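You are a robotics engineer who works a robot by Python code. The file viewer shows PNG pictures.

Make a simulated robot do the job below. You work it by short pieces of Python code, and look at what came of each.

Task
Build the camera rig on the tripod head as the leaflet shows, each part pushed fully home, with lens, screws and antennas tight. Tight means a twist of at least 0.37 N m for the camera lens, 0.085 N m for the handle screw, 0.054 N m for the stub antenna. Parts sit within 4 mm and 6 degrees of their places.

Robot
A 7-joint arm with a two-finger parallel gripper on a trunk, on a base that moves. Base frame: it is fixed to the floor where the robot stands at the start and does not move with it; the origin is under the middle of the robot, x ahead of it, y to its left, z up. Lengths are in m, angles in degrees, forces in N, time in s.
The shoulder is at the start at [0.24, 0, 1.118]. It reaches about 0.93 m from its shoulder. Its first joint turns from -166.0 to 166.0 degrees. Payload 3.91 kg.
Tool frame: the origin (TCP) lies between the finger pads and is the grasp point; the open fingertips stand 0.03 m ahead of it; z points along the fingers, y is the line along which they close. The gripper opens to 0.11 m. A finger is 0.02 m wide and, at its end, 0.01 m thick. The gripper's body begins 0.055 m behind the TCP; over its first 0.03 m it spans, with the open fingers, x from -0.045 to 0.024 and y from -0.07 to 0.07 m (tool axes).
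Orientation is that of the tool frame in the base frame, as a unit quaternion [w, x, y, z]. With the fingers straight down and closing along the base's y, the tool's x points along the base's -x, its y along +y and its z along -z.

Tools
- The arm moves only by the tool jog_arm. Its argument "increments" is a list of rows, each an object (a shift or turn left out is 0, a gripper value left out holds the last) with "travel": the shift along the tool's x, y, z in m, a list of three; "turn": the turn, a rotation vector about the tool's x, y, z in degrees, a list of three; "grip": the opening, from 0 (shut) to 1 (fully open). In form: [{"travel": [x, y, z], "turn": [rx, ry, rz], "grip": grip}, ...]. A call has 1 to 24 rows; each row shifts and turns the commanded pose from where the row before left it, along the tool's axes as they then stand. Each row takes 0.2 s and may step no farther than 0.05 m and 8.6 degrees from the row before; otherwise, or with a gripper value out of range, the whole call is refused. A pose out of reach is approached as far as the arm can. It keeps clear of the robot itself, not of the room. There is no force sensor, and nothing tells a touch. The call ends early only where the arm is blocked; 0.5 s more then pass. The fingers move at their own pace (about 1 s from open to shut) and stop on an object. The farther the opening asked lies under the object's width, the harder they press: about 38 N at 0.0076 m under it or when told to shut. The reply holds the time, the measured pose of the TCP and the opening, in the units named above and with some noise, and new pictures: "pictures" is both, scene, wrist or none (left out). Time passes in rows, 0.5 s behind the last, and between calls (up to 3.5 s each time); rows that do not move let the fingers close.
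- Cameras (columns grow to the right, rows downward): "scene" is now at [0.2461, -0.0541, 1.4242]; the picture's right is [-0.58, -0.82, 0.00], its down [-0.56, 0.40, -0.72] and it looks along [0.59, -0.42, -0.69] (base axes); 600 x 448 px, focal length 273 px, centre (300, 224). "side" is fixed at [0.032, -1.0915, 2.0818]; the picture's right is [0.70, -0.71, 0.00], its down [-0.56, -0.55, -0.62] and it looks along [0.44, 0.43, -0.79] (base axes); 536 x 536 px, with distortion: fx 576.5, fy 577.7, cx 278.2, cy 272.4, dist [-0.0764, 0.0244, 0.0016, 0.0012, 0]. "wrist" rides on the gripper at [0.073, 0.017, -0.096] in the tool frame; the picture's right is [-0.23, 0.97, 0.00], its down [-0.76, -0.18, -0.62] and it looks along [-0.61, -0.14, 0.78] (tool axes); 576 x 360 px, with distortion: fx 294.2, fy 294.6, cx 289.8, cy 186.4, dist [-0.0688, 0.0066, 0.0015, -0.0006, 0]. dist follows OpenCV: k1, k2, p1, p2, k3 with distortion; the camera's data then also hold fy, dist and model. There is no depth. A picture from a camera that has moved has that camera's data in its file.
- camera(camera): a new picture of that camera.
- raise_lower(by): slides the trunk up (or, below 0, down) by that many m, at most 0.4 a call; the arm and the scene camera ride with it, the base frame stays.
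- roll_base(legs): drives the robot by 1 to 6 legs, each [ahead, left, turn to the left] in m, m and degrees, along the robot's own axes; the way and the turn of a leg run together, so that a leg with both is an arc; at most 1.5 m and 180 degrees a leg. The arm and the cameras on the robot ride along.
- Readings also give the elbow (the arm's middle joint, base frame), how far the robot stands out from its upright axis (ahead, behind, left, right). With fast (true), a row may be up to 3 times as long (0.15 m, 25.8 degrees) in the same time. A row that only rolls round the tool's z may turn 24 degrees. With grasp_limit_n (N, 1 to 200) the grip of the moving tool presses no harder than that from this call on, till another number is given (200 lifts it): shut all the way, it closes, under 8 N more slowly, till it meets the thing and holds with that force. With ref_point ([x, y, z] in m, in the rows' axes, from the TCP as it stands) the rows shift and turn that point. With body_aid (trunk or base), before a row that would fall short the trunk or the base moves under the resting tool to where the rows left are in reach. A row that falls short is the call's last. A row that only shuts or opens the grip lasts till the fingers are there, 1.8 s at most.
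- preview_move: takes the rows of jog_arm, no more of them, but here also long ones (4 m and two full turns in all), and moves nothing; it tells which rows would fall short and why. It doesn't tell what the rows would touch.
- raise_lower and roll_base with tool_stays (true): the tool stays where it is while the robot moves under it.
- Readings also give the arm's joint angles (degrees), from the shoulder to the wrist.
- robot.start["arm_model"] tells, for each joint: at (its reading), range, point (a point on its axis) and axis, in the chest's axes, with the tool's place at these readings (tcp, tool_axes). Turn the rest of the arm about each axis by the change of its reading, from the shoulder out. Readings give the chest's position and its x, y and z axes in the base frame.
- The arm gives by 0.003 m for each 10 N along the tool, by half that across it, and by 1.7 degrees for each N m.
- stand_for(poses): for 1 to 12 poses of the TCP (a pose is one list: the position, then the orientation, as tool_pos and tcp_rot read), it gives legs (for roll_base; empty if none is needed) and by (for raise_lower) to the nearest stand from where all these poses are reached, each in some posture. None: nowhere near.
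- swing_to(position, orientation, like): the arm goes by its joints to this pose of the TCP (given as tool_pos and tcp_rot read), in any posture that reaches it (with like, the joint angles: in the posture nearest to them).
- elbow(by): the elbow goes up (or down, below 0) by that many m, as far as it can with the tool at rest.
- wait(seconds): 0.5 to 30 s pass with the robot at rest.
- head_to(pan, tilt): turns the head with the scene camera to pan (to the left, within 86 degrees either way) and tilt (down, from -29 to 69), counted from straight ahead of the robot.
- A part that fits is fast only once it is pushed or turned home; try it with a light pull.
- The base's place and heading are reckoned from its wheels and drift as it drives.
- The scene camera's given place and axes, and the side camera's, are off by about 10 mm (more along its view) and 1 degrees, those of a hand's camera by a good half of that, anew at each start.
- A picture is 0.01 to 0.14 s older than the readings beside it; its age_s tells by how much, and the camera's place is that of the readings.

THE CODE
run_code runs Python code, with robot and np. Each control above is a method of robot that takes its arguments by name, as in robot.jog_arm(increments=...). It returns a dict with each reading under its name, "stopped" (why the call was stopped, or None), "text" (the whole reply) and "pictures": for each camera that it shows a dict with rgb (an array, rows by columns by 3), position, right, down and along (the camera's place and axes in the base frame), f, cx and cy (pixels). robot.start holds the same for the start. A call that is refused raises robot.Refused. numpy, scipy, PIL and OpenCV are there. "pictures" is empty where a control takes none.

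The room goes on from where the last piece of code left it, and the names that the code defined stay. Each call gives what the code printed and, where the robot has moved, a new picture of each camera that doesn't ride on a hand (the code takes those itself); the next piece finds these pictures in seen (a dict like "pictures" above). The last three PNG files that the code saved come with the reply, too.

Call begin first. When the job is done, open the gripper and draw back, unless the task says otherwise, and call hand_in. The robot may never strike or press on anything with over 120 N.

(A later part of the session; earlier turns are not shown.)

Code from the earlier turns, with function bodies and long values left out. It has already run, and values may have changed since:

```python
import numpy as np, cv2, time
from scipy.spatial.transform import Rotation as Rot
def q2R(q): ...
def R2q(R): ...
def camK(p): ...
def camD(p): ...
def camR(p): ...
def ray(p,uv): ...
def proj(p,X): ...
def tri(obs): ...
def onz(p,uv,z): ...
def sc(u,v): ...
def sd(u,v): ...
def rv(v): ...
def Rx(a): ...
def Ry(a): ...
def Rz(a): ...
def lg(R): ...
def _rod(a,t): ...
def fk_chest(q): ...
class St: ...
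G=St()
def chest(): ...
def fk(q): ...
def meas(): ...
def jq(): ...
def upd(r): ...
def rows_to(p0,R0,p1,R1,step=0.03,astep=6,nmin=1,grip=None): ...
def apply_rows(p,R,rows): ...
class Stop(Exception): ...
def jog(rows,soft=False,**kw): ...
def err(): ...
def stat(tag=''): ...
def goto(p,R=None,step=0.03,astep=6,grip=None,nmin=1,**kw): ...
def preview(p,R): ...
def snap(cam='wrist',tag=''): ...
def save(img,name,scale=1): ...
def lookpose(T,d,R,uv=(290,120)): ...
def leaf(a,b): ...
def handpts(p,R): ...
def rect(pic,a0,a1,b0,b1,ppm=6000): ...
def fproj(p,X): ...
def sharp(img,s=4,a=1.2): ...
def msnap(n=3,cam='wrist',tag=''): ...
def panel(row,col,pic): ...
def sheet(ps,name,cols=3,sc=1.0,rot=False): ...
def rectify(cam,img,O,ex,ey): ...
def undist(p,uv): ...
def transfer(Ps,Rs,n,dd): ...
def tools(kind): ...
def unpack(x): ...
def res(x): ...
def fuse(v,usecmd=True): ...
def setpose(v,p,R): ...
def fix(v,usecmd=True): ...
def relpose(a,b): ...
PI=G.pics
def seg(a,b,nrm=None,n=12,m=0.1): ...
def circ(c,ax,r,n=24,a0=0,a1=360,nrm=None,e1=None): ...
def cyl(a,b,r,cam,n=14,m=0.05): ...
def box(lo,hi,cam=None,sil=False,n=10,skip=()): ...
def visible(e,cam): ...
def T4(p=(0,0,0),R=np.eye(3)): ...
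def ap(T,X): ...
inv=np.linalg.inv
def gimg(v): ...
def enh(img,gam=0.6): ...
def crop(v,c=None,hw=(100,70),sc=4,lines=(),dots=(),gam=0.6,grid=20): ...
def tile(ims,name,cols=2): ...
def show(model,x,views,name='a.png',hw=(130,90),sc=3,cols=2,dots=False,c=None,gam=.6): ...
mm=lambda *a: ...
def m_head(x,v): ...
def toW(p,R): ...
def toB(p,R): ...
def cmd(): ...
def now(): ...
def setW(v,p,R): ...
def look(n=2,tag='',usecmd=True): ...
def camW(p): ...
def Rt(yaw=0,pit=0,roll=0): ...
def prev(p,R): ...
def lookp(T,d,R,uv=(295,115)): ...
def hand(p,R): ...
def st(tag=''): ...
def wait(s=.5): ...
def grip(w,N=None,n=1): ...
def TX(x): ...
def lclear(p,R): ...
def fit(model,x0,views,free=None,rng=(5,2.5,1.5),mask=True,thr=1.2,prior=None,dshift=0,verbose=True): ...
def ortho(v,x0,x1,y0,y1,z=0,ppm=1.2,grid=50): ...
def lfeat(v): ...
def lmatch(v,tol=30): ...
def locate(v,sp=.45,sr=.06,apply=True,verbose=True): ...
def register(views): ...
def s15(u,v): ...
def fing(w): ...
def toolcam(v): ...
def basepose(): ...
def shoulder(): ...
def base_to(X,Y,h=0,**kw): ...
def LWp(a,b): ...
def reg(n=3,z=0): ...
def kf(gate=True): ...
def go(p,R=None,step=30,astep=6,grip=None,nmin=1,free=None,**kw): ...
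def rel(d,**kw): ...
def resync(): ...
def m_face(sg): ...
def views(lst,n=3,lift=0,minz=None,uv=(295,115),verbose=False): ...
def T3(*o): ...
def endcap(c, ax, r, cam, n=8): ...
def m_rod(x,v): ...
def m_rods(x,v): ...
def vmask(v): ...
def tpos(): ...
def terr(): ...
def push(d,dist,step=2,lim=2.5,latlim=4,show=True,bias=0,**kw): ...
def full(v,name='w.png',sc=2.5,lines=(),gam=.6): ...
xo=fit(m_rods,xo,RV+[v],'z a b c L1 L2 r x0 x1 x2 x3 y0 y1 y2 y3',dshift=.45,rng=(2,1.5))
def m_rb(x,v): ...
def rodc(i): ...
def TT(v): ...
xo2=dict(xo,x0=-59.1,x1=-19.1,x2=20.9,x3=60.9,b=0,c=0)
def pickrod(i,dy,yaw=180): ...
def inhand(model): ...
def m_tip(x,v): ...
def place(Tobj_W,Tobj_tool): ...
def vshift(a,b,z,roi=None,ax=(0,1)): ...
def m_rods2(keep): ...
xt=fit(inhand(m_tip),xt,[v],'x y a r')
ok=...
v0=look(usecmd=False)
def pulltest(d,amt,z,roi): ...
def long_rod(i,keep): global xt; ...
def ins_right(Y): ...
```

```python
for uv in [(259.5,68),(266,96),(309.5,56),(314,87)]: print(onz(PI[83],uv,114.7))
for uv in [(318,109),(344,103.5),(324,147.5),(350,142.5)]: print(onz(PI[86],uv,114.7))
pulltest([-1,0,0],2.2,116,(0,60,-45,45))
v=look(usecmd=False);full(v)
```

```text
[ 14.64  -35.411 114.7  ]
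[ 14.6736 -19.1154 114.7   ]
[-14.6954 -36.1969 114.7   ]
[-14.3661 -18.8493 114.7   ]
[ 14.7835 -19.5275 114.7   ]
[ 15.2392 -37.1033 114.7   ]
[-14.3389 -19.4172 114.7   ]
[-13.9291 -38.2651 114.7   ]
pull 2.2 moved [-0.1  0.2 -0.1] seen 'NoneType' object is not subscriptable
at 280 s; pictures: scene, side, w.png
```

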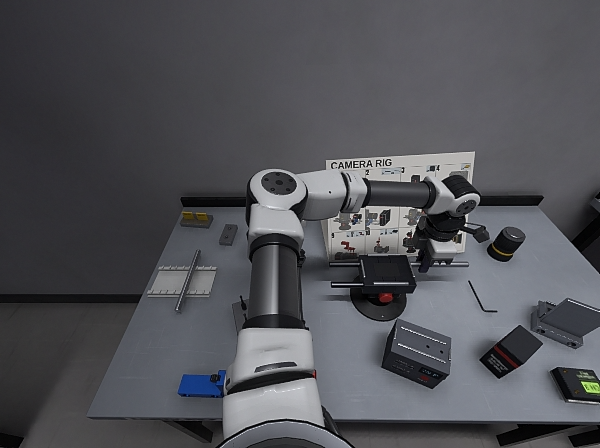

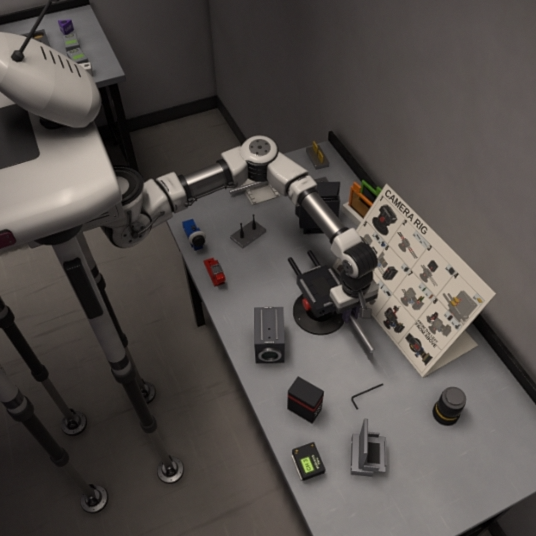

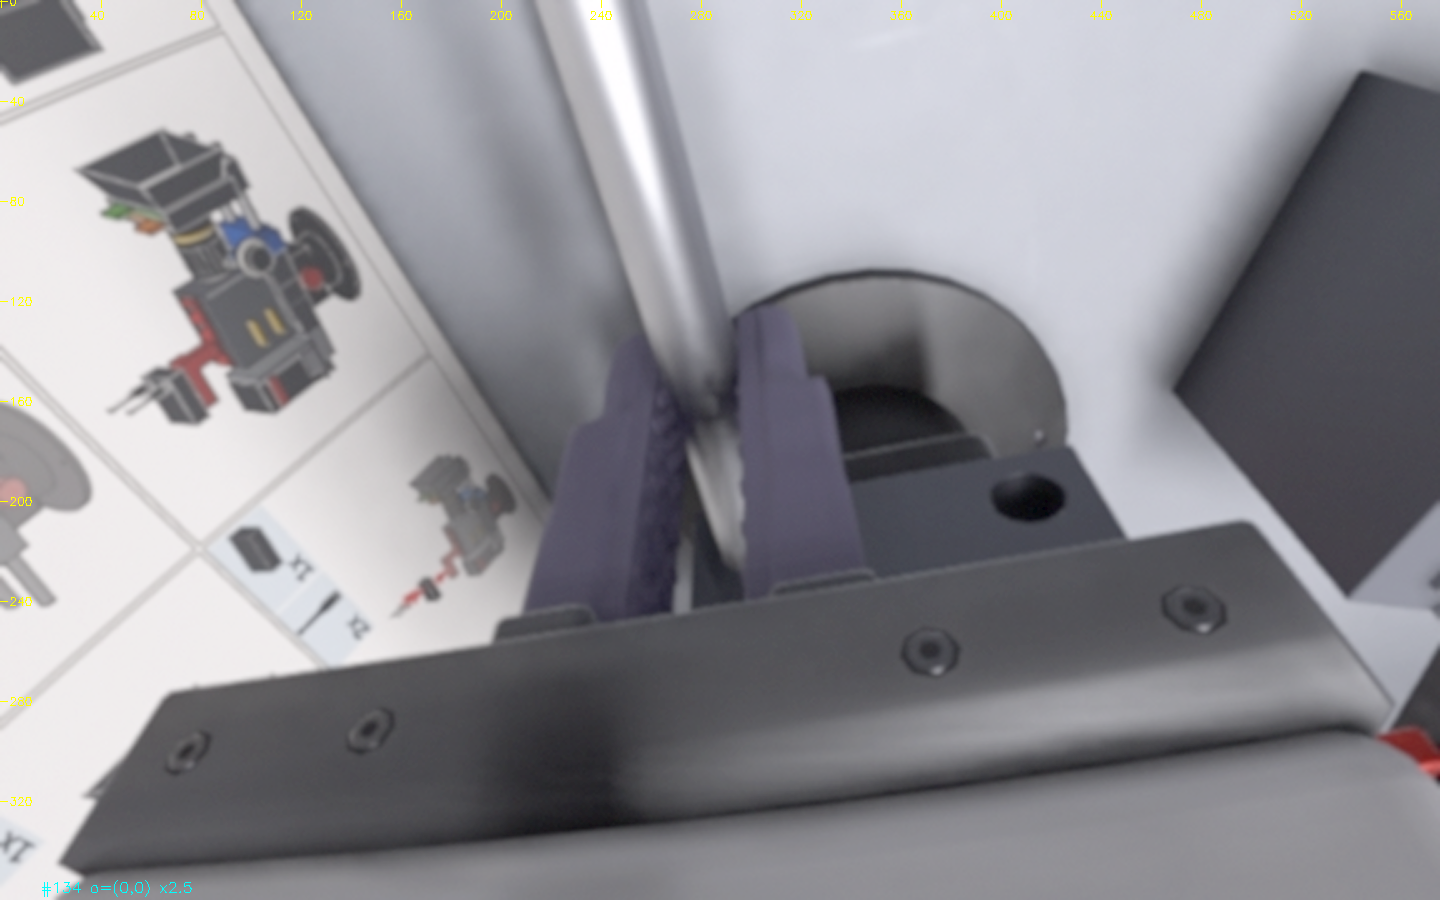

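```python
va=look(usecmd=False);p0=G.p.copy()
rel([-6,0,0],free=False,step=2);vb=look(usecmd=False);print(vb['tp'],vshift(va,vb,95,(60,75,-45,-15)))
go(p0,free=False,step=3);grip(30,n=2);rel([5,0,45],step=10);grip(110)
EV=views([(90,-10,170,[205,30,95]),(20,10,170,[205,30,95])],lift=10)
def m_end(x,v):
    return TX(x),lambda cam:cyl([-x['l'],0,0],[-2,0,0],x['r'],cam,24)+[endcap([-.5,0,0],[1,0,0],x['r']-.5,cam)]
xe=fit(m_end,dict(x=215,y=30,z=95.5,a=0,r=7.4,l=80),EV,'x y z r',dshift=.4);show(m_end,xe,EV,hw=(110,80))
```

```text
[100.5107  30.8048 114.7538] [ 0.13 -0.05]
fit n [55, 49] med 0.13 x=216.38(0.44) y=30.26(0.49) z=95.43(1.14) r=7.51(0.07)
 shifts [[0.2, -0.1, 0.2], [-0.2, 0.1, -0.2]]
at 293 s; pictures: scene, side, a.png
```

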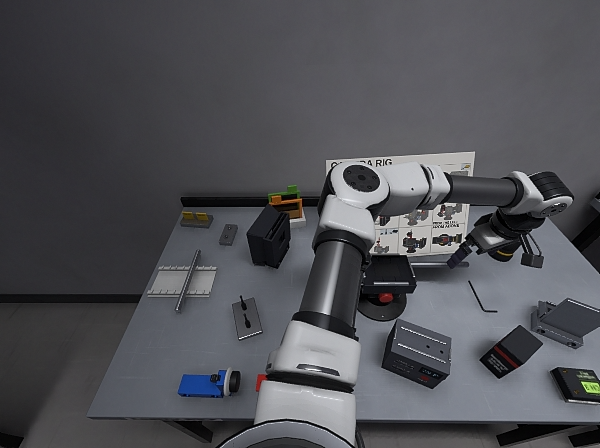

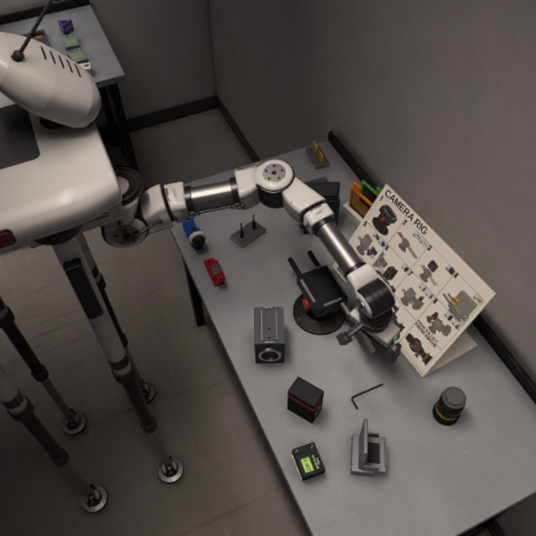

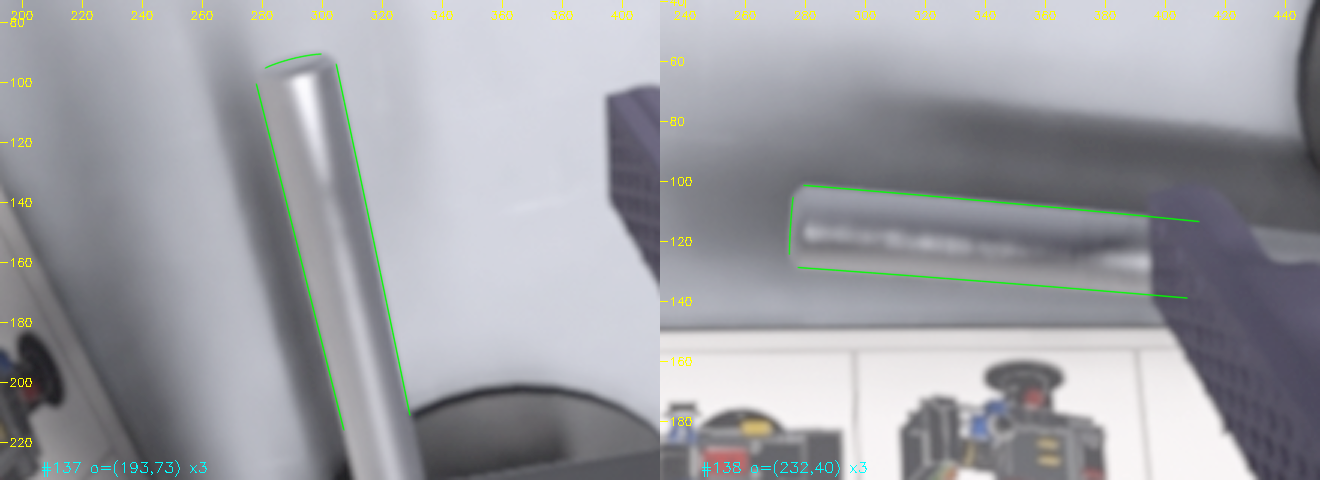

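```python
go([150,-20,250],Rt(60));go([-150,-40,250],Rt(90));go([-330,-40,250],Rt(130));go([-480,0,230],Rt(180))
LV=views([(100,-15,230,rodc(2))],lift=0)
x1=fit(m_rod,dict(x=rodc(2)[0],y=rodc(2)[1],z=15.8,a=90+xo['a'],L=199,r=7.4),LV,'x y a L r');show(m_rod,x1,LV,'b.png',hw=(170,50),sc=5)
go([-520,20,150],Rt(180))
v=long_rod(2,[2])
```

```text
fit n [51] med 0.19 x=-524.01(0.10) y=40.97(0.19) a=89.64(0.13) L=198.61(0.38) r=7.56(0.10)
 t 311.6 p [-524.9   24.6   35.5] err [-0.9 -1.7  0.2] [-0.1  0.1  0.3] w 30.0 q [-77.9  89.9 107.5  88.9  89.7  72.5 -10.6]
 t 312.7 p [-525.    24.7   35.4] err [-1.  -1.6  0.1] [-0.1  0.1  0.3] w 13.7 q [-77.9  89.9 107.5  88.9  89.7  72.5 -10.6]
 t 314.8 p [-526.1   24.8  116.5] err [-2.  -1.6  1.1] [-0.1  0.1  0.3] w 13.7 q [-79.6  96.5 101.9  91.7  83.7  78.1 -10.4]
[76.8895  1.3193 19.2674] [-0.0101 -0.013   0.2191] [16.4968  1.0291 19.4012]
fit n [39] med 0.05 y=0.49(0.11) a=0.25(0.18) r=7.43(0.05)
{'x': np.float64(76.88951187163843), 'y': 0.4948875969792225, 'z': np.float64(18.667377762822476), 'a': 0.2515746525093061, 'b': np.float64(-0.013003297790405712), 'r': 7.432672274972812, 'l': 57, 'cap': 0}
at 320 s; pictures: scene, side, b.png, a.png
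```

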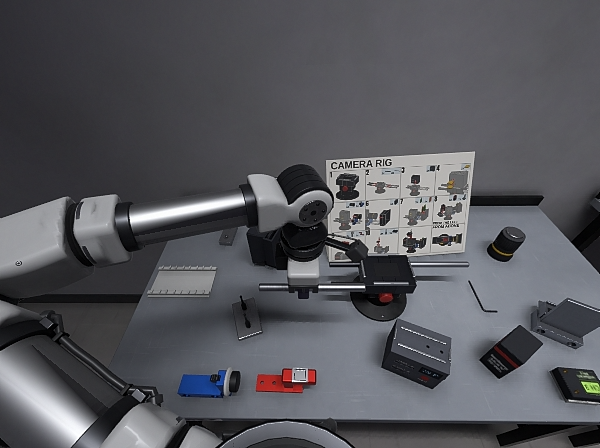

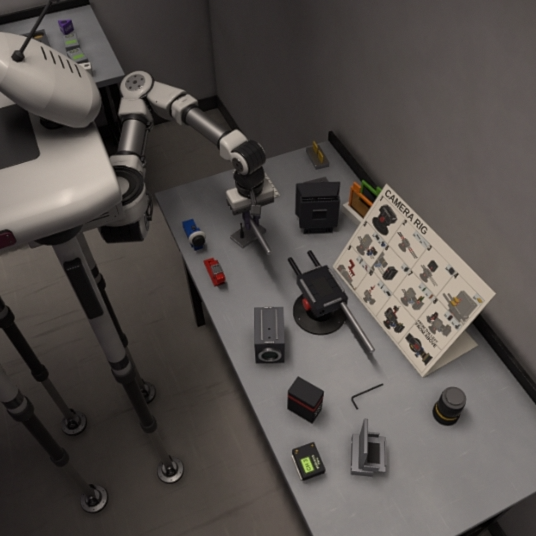

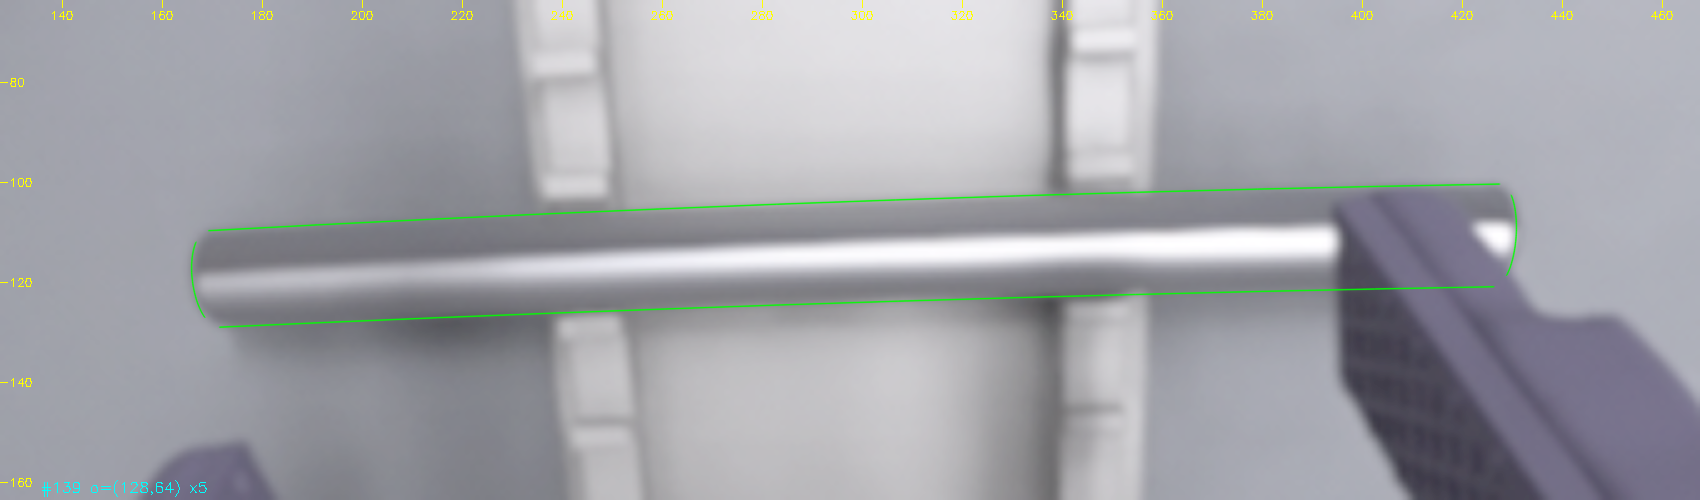

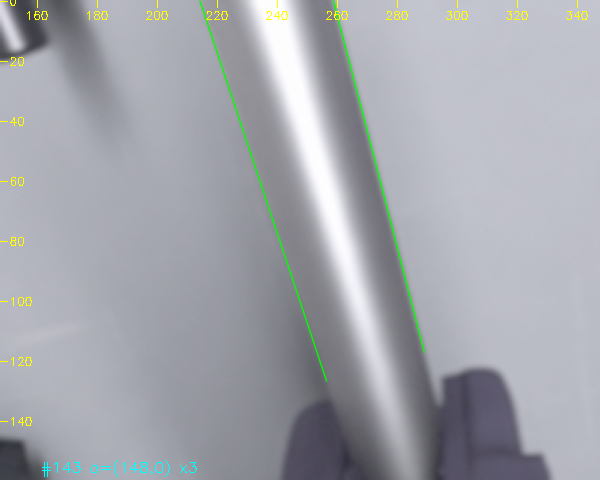

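```python
xt['z']=19.2
ins_right(-30)
```

```text
[147.6061 -29.65   114.6825] [-0.    -0.013  0.   ]
(array([-0.3147,  1.5929, -0.6597]), array([0.0041, 0.2086, 0.0174]))
s 2.0 at [145.7 -29.3 115.1] lag 0.1 lat [0.  0.4 0.4] rot [ 0.1  0.2 -0. ] w 13.6
s 4.0 at [143.7 -29.2 115.2] lag 0.1 lat [0.  0.4 0.5] rot [-0.   0.2 -0. ] w 13.6
s 6.0 at [142.5 -28.2 114.7] lag 0.9 lat [ 0.   1.4 -0. ] rot [-0.   0.  -0.1] w 13.6
s 8.0 at [139.2 -29.8 114.4] lag -0.4 lat [ 0.  -0.1 -0.3] rot [-0.  -0.2  0.1] w 13.6
s 10.0 at [138.3 -29.8 115. ] lag 0.7 lat [ 0.  -0.1  0.3] rot [ 0.  -0.2 -0. ] w 13.6
s 12.0 at [136.2 -28.7 113.9] lag 0.6 lat [ 0.   1.  -0.8] rot [-0.  0.  0.] w 13.6
s 14.0 at [134.2 -28.5 114.4] lag 0.6 lat [ 0.   1.1 -0.3] rot [-0.1 -0.1  0. ] w 13.6
s 5.0 at [128.2 -28.8 114.8] lag -0.4 lat [0.  0.8 0.1] rot [-0.  -0.2  0. ] w 13.6
s 10.0 at [122.2 -28.8 113.5] lag -1.4 lat [ 0.   0.9 -1.2] rot [-0.   0.1 -0. ] w 13.6
s 15.0 at [118.8 -28.8 113.6] lag 0.2 lat [ 0.   0.9 -1.1] rot [-0.   0.1 -0. ] w 13.6
s 20.0 at [113.3 -29.2 113.5] lag -0.3 lat [ 0.   0.5 -1.2] rot [-0.   0.2  0. ] w 13.6
s 25.0 at [107.7 -29.5 114.3] lag -0.9 lat [ 0.   0.2 -0.4] rot [ 0.  0. -0.] w 13.6
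s 30.0 at [103.1 -28.8 114.6] lag -0.5 lat [ 0.   0.9 -0.1] rot [0.  0.1 0. ] w 13.6
s 2.0 at [100.5 -29.3 113.8] lag -1.1 lat [ 0.   0.3 -0.8] rot [-0.1 -0.   0. ] w 13.6
s 4.0 at [ 99.  -30.  113.2] lag -0.6 lat [ 0.  -0.3 -1.5] rot [-0.1  0.1  0. ] w 13.6
s 6.0 at [ 99.  -30.1 113.3] lag 1.4 lat [ 0.  -0.4 -1.4] rot [-0.1  0.1 -0. ] w 13.6
s 8.0 at [ 99.3 -29.9 113.3] lag 3.7 lat [ 0.  -0.3 -1.3] rot [ 0.  -0.1 -0.1] w 13.6
[ 99.332  -29.9335 113.3374] 43.25466702548681
at 337 s; pictures: scene, side
```

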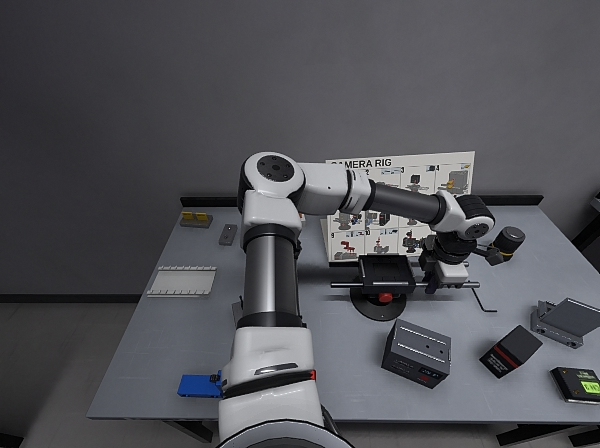

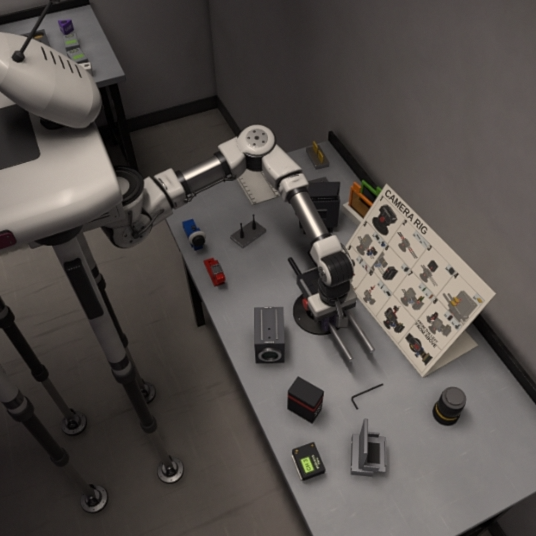

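```python
rel([-1.5,0,0],free=False)
pulltest([-1,0,0],2.2,95,(55,65,15,45))
grip(30,n=2);rel([5,0,45],step=10);grip(110)
EV=views([(90,-10,180,[200,0,95]),(20,5,190,[195,0,95]),(140,0,190,[195,0,95])],lift=15)
def m_pair(sg,l):
    def m(x,v):
        def ef(cam):
            E=[]
            for k,s in((0,-1),(1,1)):
                e=np.array([x['e%d'%k],s*x['S']/2,0]);E+=cyl(e-[sg*l,0,0],e-[sg*2,0,0],x['r'],cam,20)+[endcap(e-[sg*.5,0,0],[sg,0,0],x['r']-.5,cam)]
            return E
        return TX(x),ef
    return m
xR=fit(m_pair(1,120),dict(x=0,y=0,z=95.5,a=0,b=0,r=7.45,S=60,e0=216,e1=216),EV,'y z a b r S e0 e1',dshift=.4,prior=dict(S=(60,.1)));show(m_pair(1,120),xR,EV,hw=(140,90),sc=2,cols=3)
go([100,-20,240]);go([-60,-20,240])
EL=views([(90,-20,190,[-115,0,95]),(20,0,190,[-110,0,95]),(200,-10,190,[-110,0,95])],lift=15)
xL=fit(m_pair(-1,60),dict(x=0,y=0,z=95.5,a=0,b=0,r=7.25,S=60,e0=-135,e1=-135),EL,'y z r e0 e1',dshift=.4);show(m_pair(-1,60),xL,EL,'b.png',hw=(140,90),sc=2,cols=3)
```

```text
pull 2.2 moved [ 0.   0.1 -0.2] seen [-0.01 -0.17]
fit n [82, 83, 92] med 0.15 y=-0.01(0.39) z=95.74(0.67) a=0.08(0.06) b=0.20(0.18) r=7.43(0.03) S=60.01(0.09) e0=215.93(0.28) e1=215.40(0.30)
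 shifts [[-0.1, 0.8, -0.2], [0.2, -0.1, -0.0], [-0.1, -0.2, 0.2]]
[-112.4472   -9.9681  167.3835] would fall short: row 4, 5, 6 (row 4: joint 7 at its end (1 is at the shoulder); short by 0.002 m and 32.0 degrees; another posture of the arm reaches the last pose; with body_aid the robot looks for a place from which the rows are in reach)
fit n [94, 94] med 0.17 y=0.46(0.37) z=96.00(0.94) r=7.04(0.03) e0=-134.89(0.68) e1=-134.87(0.69)
 shifts [[-0.5, -0.2, 0.6], [0.5, 0.2, -0.6]]
at 367 s; pictures: scene, side, a.png, b.png
```

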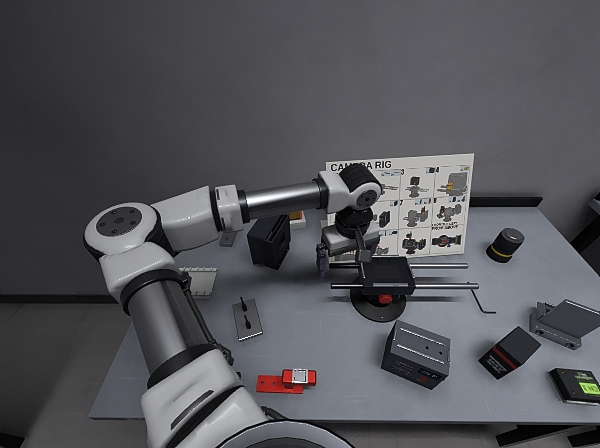

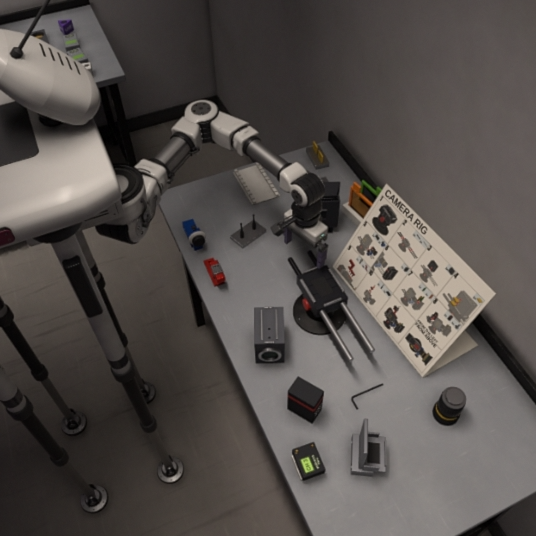

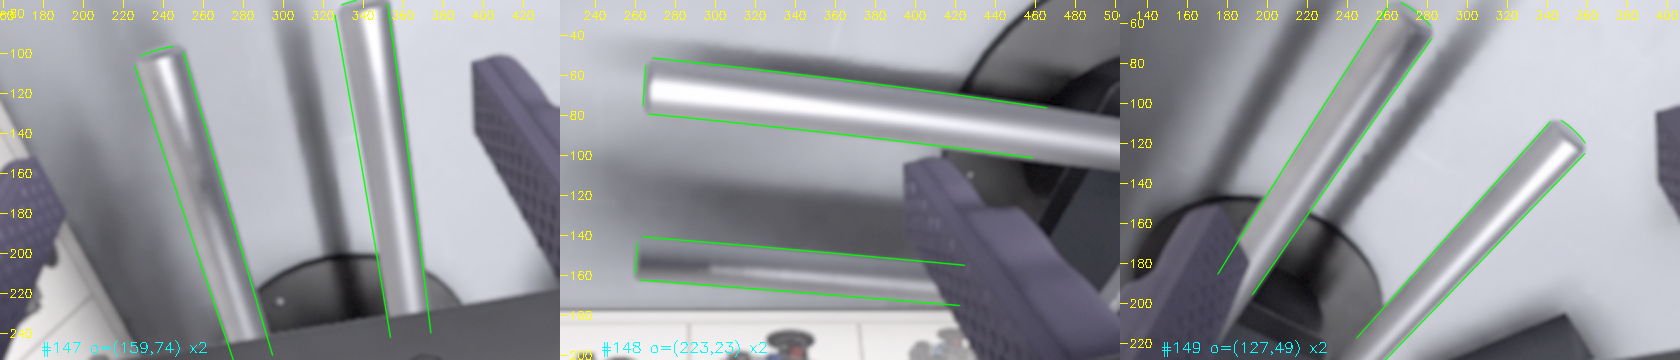

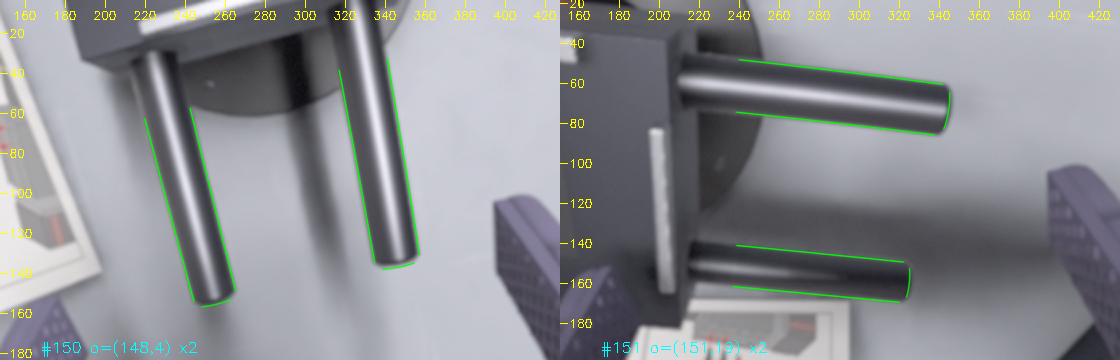

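```python
go([-60,-60,250],Rt(20,0))
CC=np.array([40,-175,80.])
CV=views([(-10,-12,230,CC+[0,0,10]),(68,-10,230,CC+[0,0,10]),(68,25,240,CC+[30,-12,-10]),(160,15,240,CC),(120,10,240,CC)],lift=25,minz=125,verbose=True)
tile([crop(v,(295,115),(130,110),2.3) for v in CV],'a.png',3)
```

```text
t 372.3 p [  44.6 -173.8  202.6] err [ 1.6 -0.7  1.5] [0.4 0.1 0. ] w 109.9 q [-20.9  93.9  85.8 125.4  72.7  90.4  85.4]
 t 377.2 p [  43.4 -173.7  201.3] err [ 1.1 -0.5  0.3] [-0.1 -0.1  0.1] w 109.9 q [-28.4 103.   88.4 134.1  78.   72.    7.5]
 t 380.5 p [ 138.3 -211.2  166.2] err [ 0.5  1.2 -0.4] [ 0.2 -0.2  0.3] w 109.9 q [ 14.3 107.8 104.8 111.5  74.1  95.   -8.9]
 t 385.9 p [  55.8 -122.3  187.4] err [-1.1  0.9 -0.3] [-0.1  0.  -0.1] w 109.9 q [-17.1 106.3  98.1 113.9  63.3  81.  -70.9]
 t 389.5 p [  78.  -151.8  193.4] err [ 0.  -0.7  1.3] [-0.1  0.1  0.1] w 109.9 q [-11.2 105.2  94.8 117.8  71.4  86.1 -43.7]
at 389 s; pictures: scene, side, a.png
```

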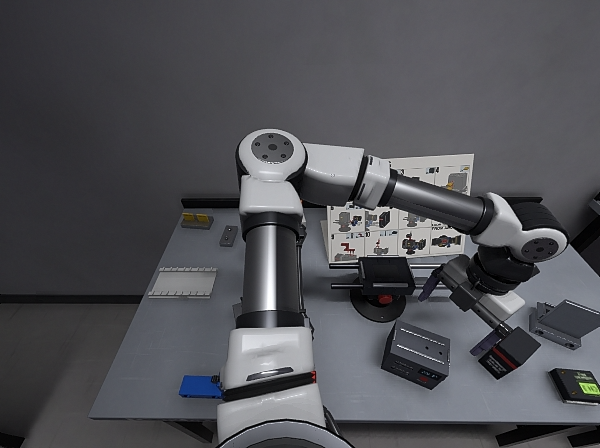

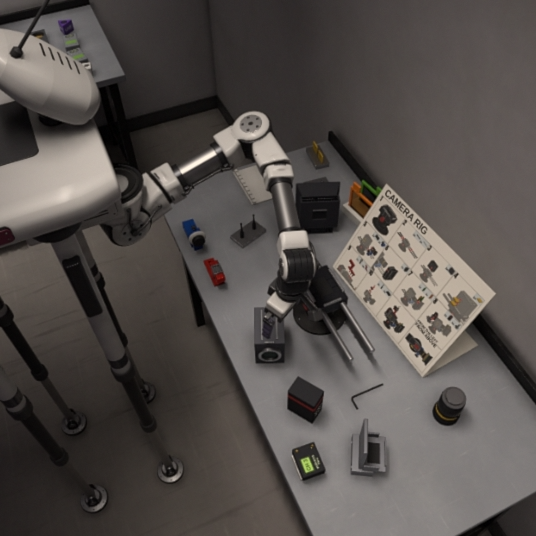

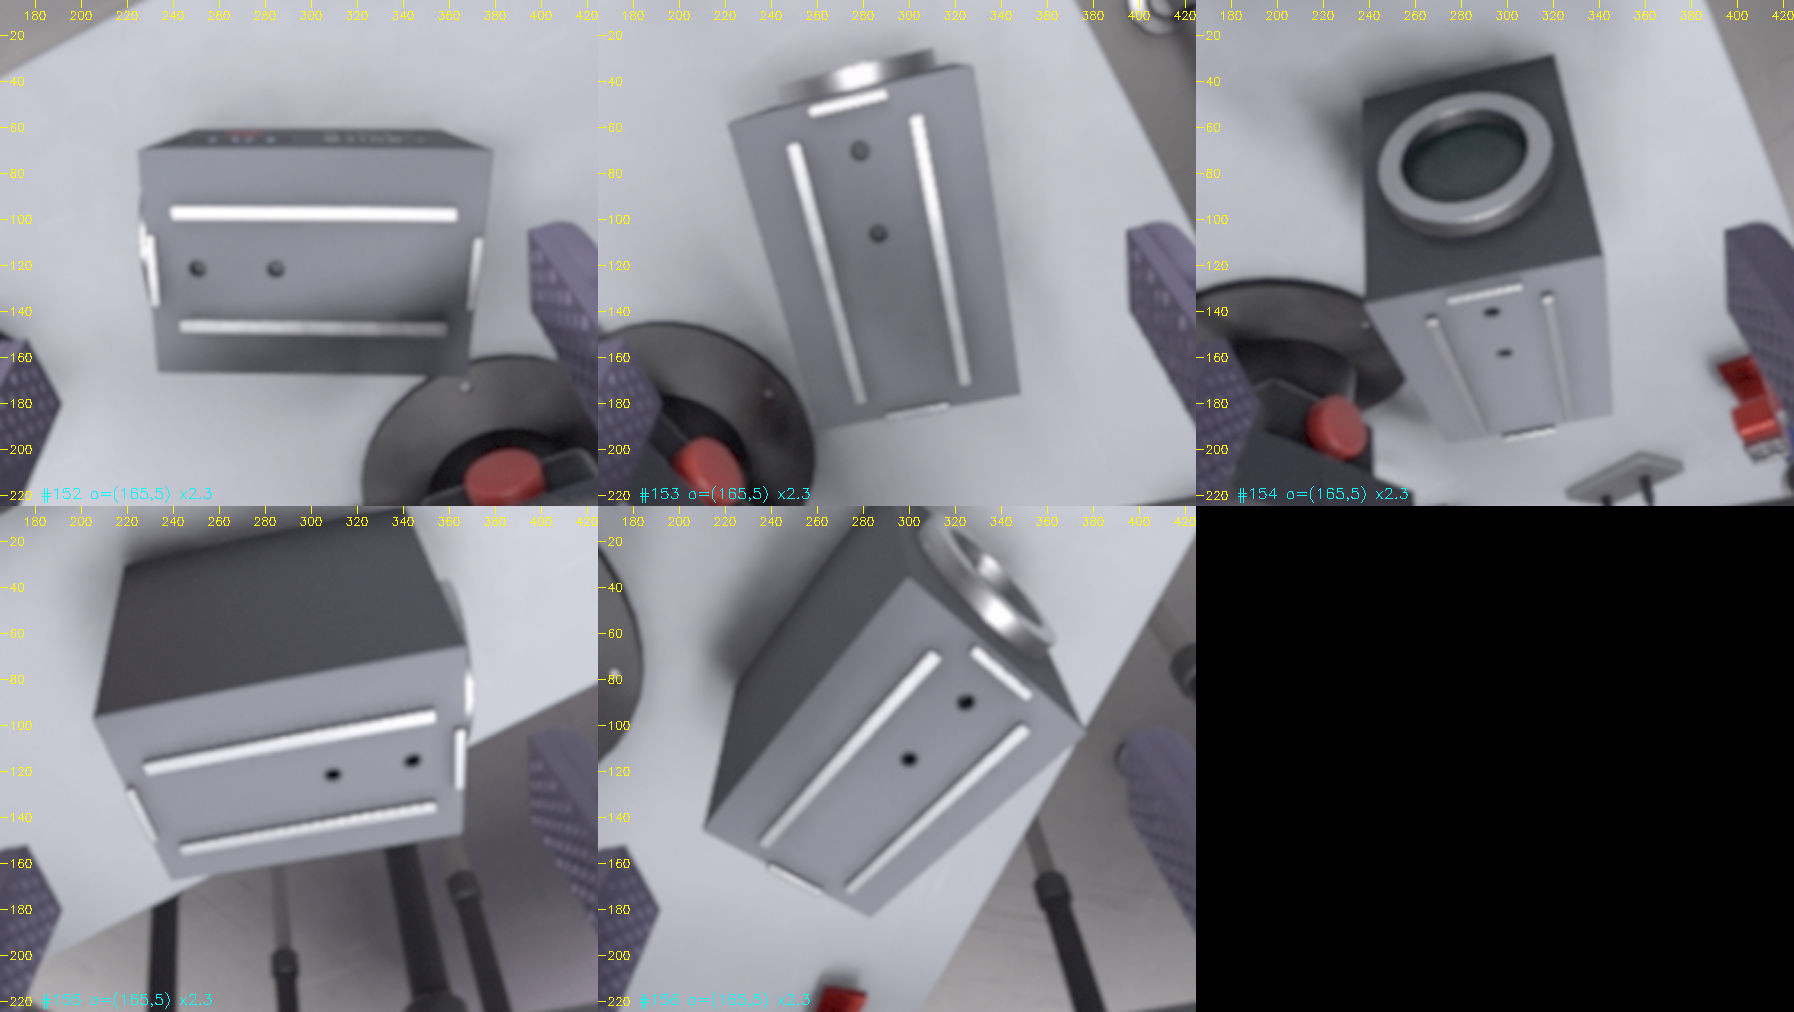

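```python
A=T3(152,225,69.5,153,327.5,33.5,154,341.5,115.5,156,377,103);B=T3(152,379,70,153,348,176,154,346,184.5,156,283,183);C=T3(152,233.5,166.5,153,221,58,154,238,136,156,299,35);D=T3(155,205.5,96,156,210,145.5)
print(A,B,C,D,T3(152,251,121.5,153,279,70,154,293.5,140,156,325,90),T3(152,285,121.5,153,287,106,154,299,158,156,300,115),sep='\n')
c0=(B[0]+C[0])/2;d=A[0]-B[0]
def m_cam(x,v):
    def ef(cam):
        E=box([-x['L']/2,-x['W']/2,-x['H']],[x['L']/2,x['W']/2,0],skip=('x+z+','x-z+','z+x+','z+x-'))
        for s in(1,-1):
            for t in(1,-1):E.append(seg([s*x['L']/2,t*15,0],[s*x['L']/2,t*x['W']/2,0],n=4))
        E+=[circ([x['h1'],0,0],[0,0,1],x['rh'],10),circ([x['h2'],0,0],[0,0,1],x['rh'],10)]
        if cam[0]>x['L']/2+80 and x.get('ring',1): E+=[circ([x['L']/2+x['t'],0,x['zl']],[1,0,0],x['ri'],24),circ([x['L']/2+x['t'],0,x['zl']],[1,0,0],x['ro'],16,80,280)]
        return E
    return TX(x),ef
xc=dict(x=c0[0],y=c0[1],z=c0[2],a=np.degrees(np.arctan2(d[1],d[0])),L=np.linalg.norm(d),W=np.linalg.norm(A[0]-C[0]),H=c0[2]+4,h1=38,h2=13,rh=2.6,t=8,zl=-48,ri=23,ro=31)
xc=fit(m_cam,xc,CV,dshift=.4,rng=(6,3,2,1.5));show(m_cam,xc,CV,hw=(120,105),sc=2.5,cols=3)
```

```text
(array([  74.68  , -225.2893,   94.7404]), array([0.57  , 0.1402, 0.4678, 0.5714]))
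(array([ -25.5819, -182.9905,   94.3122]), array([0.762 , 0.6571, 0.4125, 0.5019]))
(array([ 104.1205, -156.3271,   94.4188]), array([0.4651, 0.2963, 0.2493, 0.2901]))
(array([   3.7269, -114.0616,   94.1877]), array([0.2531, 0.2531]))
(array([  74.091 , -184.6792,   95.2705]), array([0.8214, 0.4448, 0.2371, 0.5265]))
(array([  50.1453, -174.5413,   95.2812]), array([0.717 , 0.5851, 0.3103, 0.3128]))
fit n [85, 82, 125, 85, 93] med 0.21 x=39.21(0.35) y=-169.59(0.24) z=95.25(0.50) a=-22.95(0.06) L=109.00(0.28) W=75.26(0.20) H=99.02(0.37) h1=37.88(0.15) h2=11.93(0.13) rh=2.70(0.06) t=7.26(1.08) zl=-47.86(1.24) ri=21.66(0.19) ro=29.23(0.25)
 shifts [[0.4, 0.0, -0.2], [-0.6, 0.2, 0.1], [0.4, -0.4, 0.1], [-0.0, -0.2, -0.3], [-0.2, 0.3, 0.4]]
at 389 s; pictures: a.png
```

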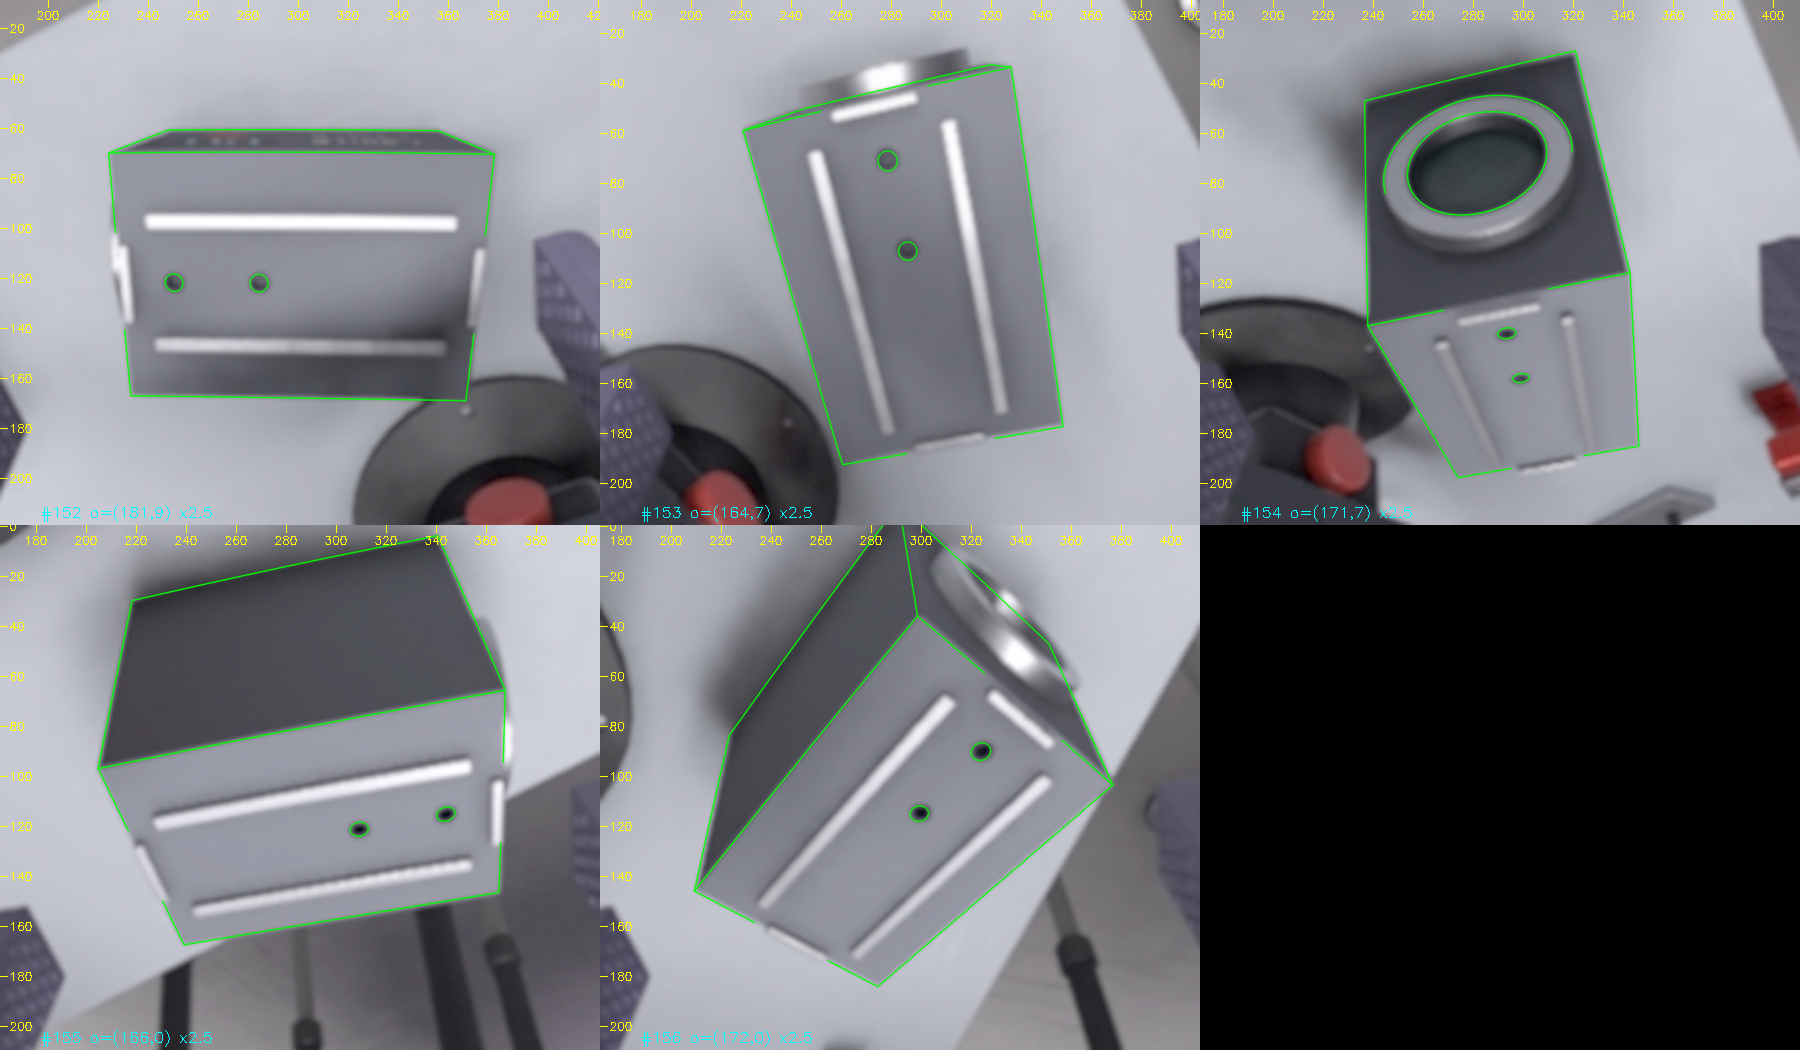

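```python
def m_foot(x,v): return TX(x),lambda cam:[seg([-55,s*38,0],[55,s*38,0]) for s in(1,-1)]+[seg([s*55,-38,0],[s*55,38,0]) for s in(1,-1)]
show(m_foot,dict(x=0,y=0,z=114.6,a=0),[PI[83],PI[86],PI[113],PI[97]],'b.png',hw=(140,100),sc=3)
Rg=Rt(90+xc['a']);pg=np.array([xc['x'],xc['y'],80])
go(pg+[0,0,110],Rg);go(pg+[0,0,50]);go(pg,step=12);st();va=look()
grip(0,N=200,n=2);st();vb=look(usecmd=False)
go(pg+[0,0,10],step=5,free=False);print(terr());go(pg+[0,0,60],free=False);print(terr());vc=look(3,usecmd=False)
xh_=dict(xc,ring=0);Th=inv(TT(vb))@TX(xc);print(Th[:3,3],lg(Th[:3,:3]@Rx(180)))
def inh(model):
    def m(x,v):
        T,ef=model(x,v);return TT(v)@T4(R=Rx(180))@T,ef
    return m
def toinh(Tw,v):
    T=T4(R=Rx(180))@inv(TT(v))@Tw;a,b,c=Rot.from_matrix(T[:3,:3]).as_euler('ZYX',degrees=True)
    return dict(x=T[0,3],y=T[1,3],z=T[2,3],a=a,b=b,c=c)
def Tinh(x): return T4(R=Rx(180))@TX(x)
xh_.update(toinh(TX(xc),vb));print(xh_)
xh1=fit(inh(m_cam),xh_,[vc],'x y z a');show(inh(m_cam),xh1,[vc],hw=(288,130),sc=2.5)
```

```text
t 394.0 p [  39.  -168.1   79.5] err [-0.2  1.4 -0.5] [-0.   0.3  0. ] w 109.9 q [-19.3  93.  105.6 130.6  97.9  76.5   1.5]
 t 395.1 p [  39.2 -170.6   80.2] err [ 0.  -1.1  0.2] [0.1 0.2 0. ] w 76.1 q [-19.4  93.1 105.5 130.7  97.9  76.5   1.5]
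(array([-0.4015,  0.0114,  1.1912]), array([-0.0144,  0.1587, -0.0208]))
(array([0.2039, 0.9721, 0.159 ]), array([ 0.0633,  0.2086, -0.0455]))
[  0.2677  -0.8295 -14.6821] [ 0.1164  0.187  -0.0223]
{'x': np.float64(0.2676881939256077), 'y': np.float64(0.8295315868062403), 'z': np.float64(14.682080776966458), 'a': np.float64(0.02213670775893654), 'L': 109.00053162498705, 'W': 75.25842237142326, 'H': 99.02147815331632, 'h1': 37.87690406405182, 'h2': 11.92812566424726, 'rh': 2.702330649697063, 't': 7.255699097459172, 'zl': -47.8566397950821, 'ri': 21.656813608183313, 'ro': 29.231901451394428, 'ring': 0, 'b': np.float64(-0.18697358080517795), 'c': np.float64(0.1163748995185178)}
fit n [54] med 0.34 x=0.31(0.05) y=-0.38(0.08) z=14.62(0.15) a=0.30(0.09)
at 397 s; pictures: scene, side, b.png, a.png
```

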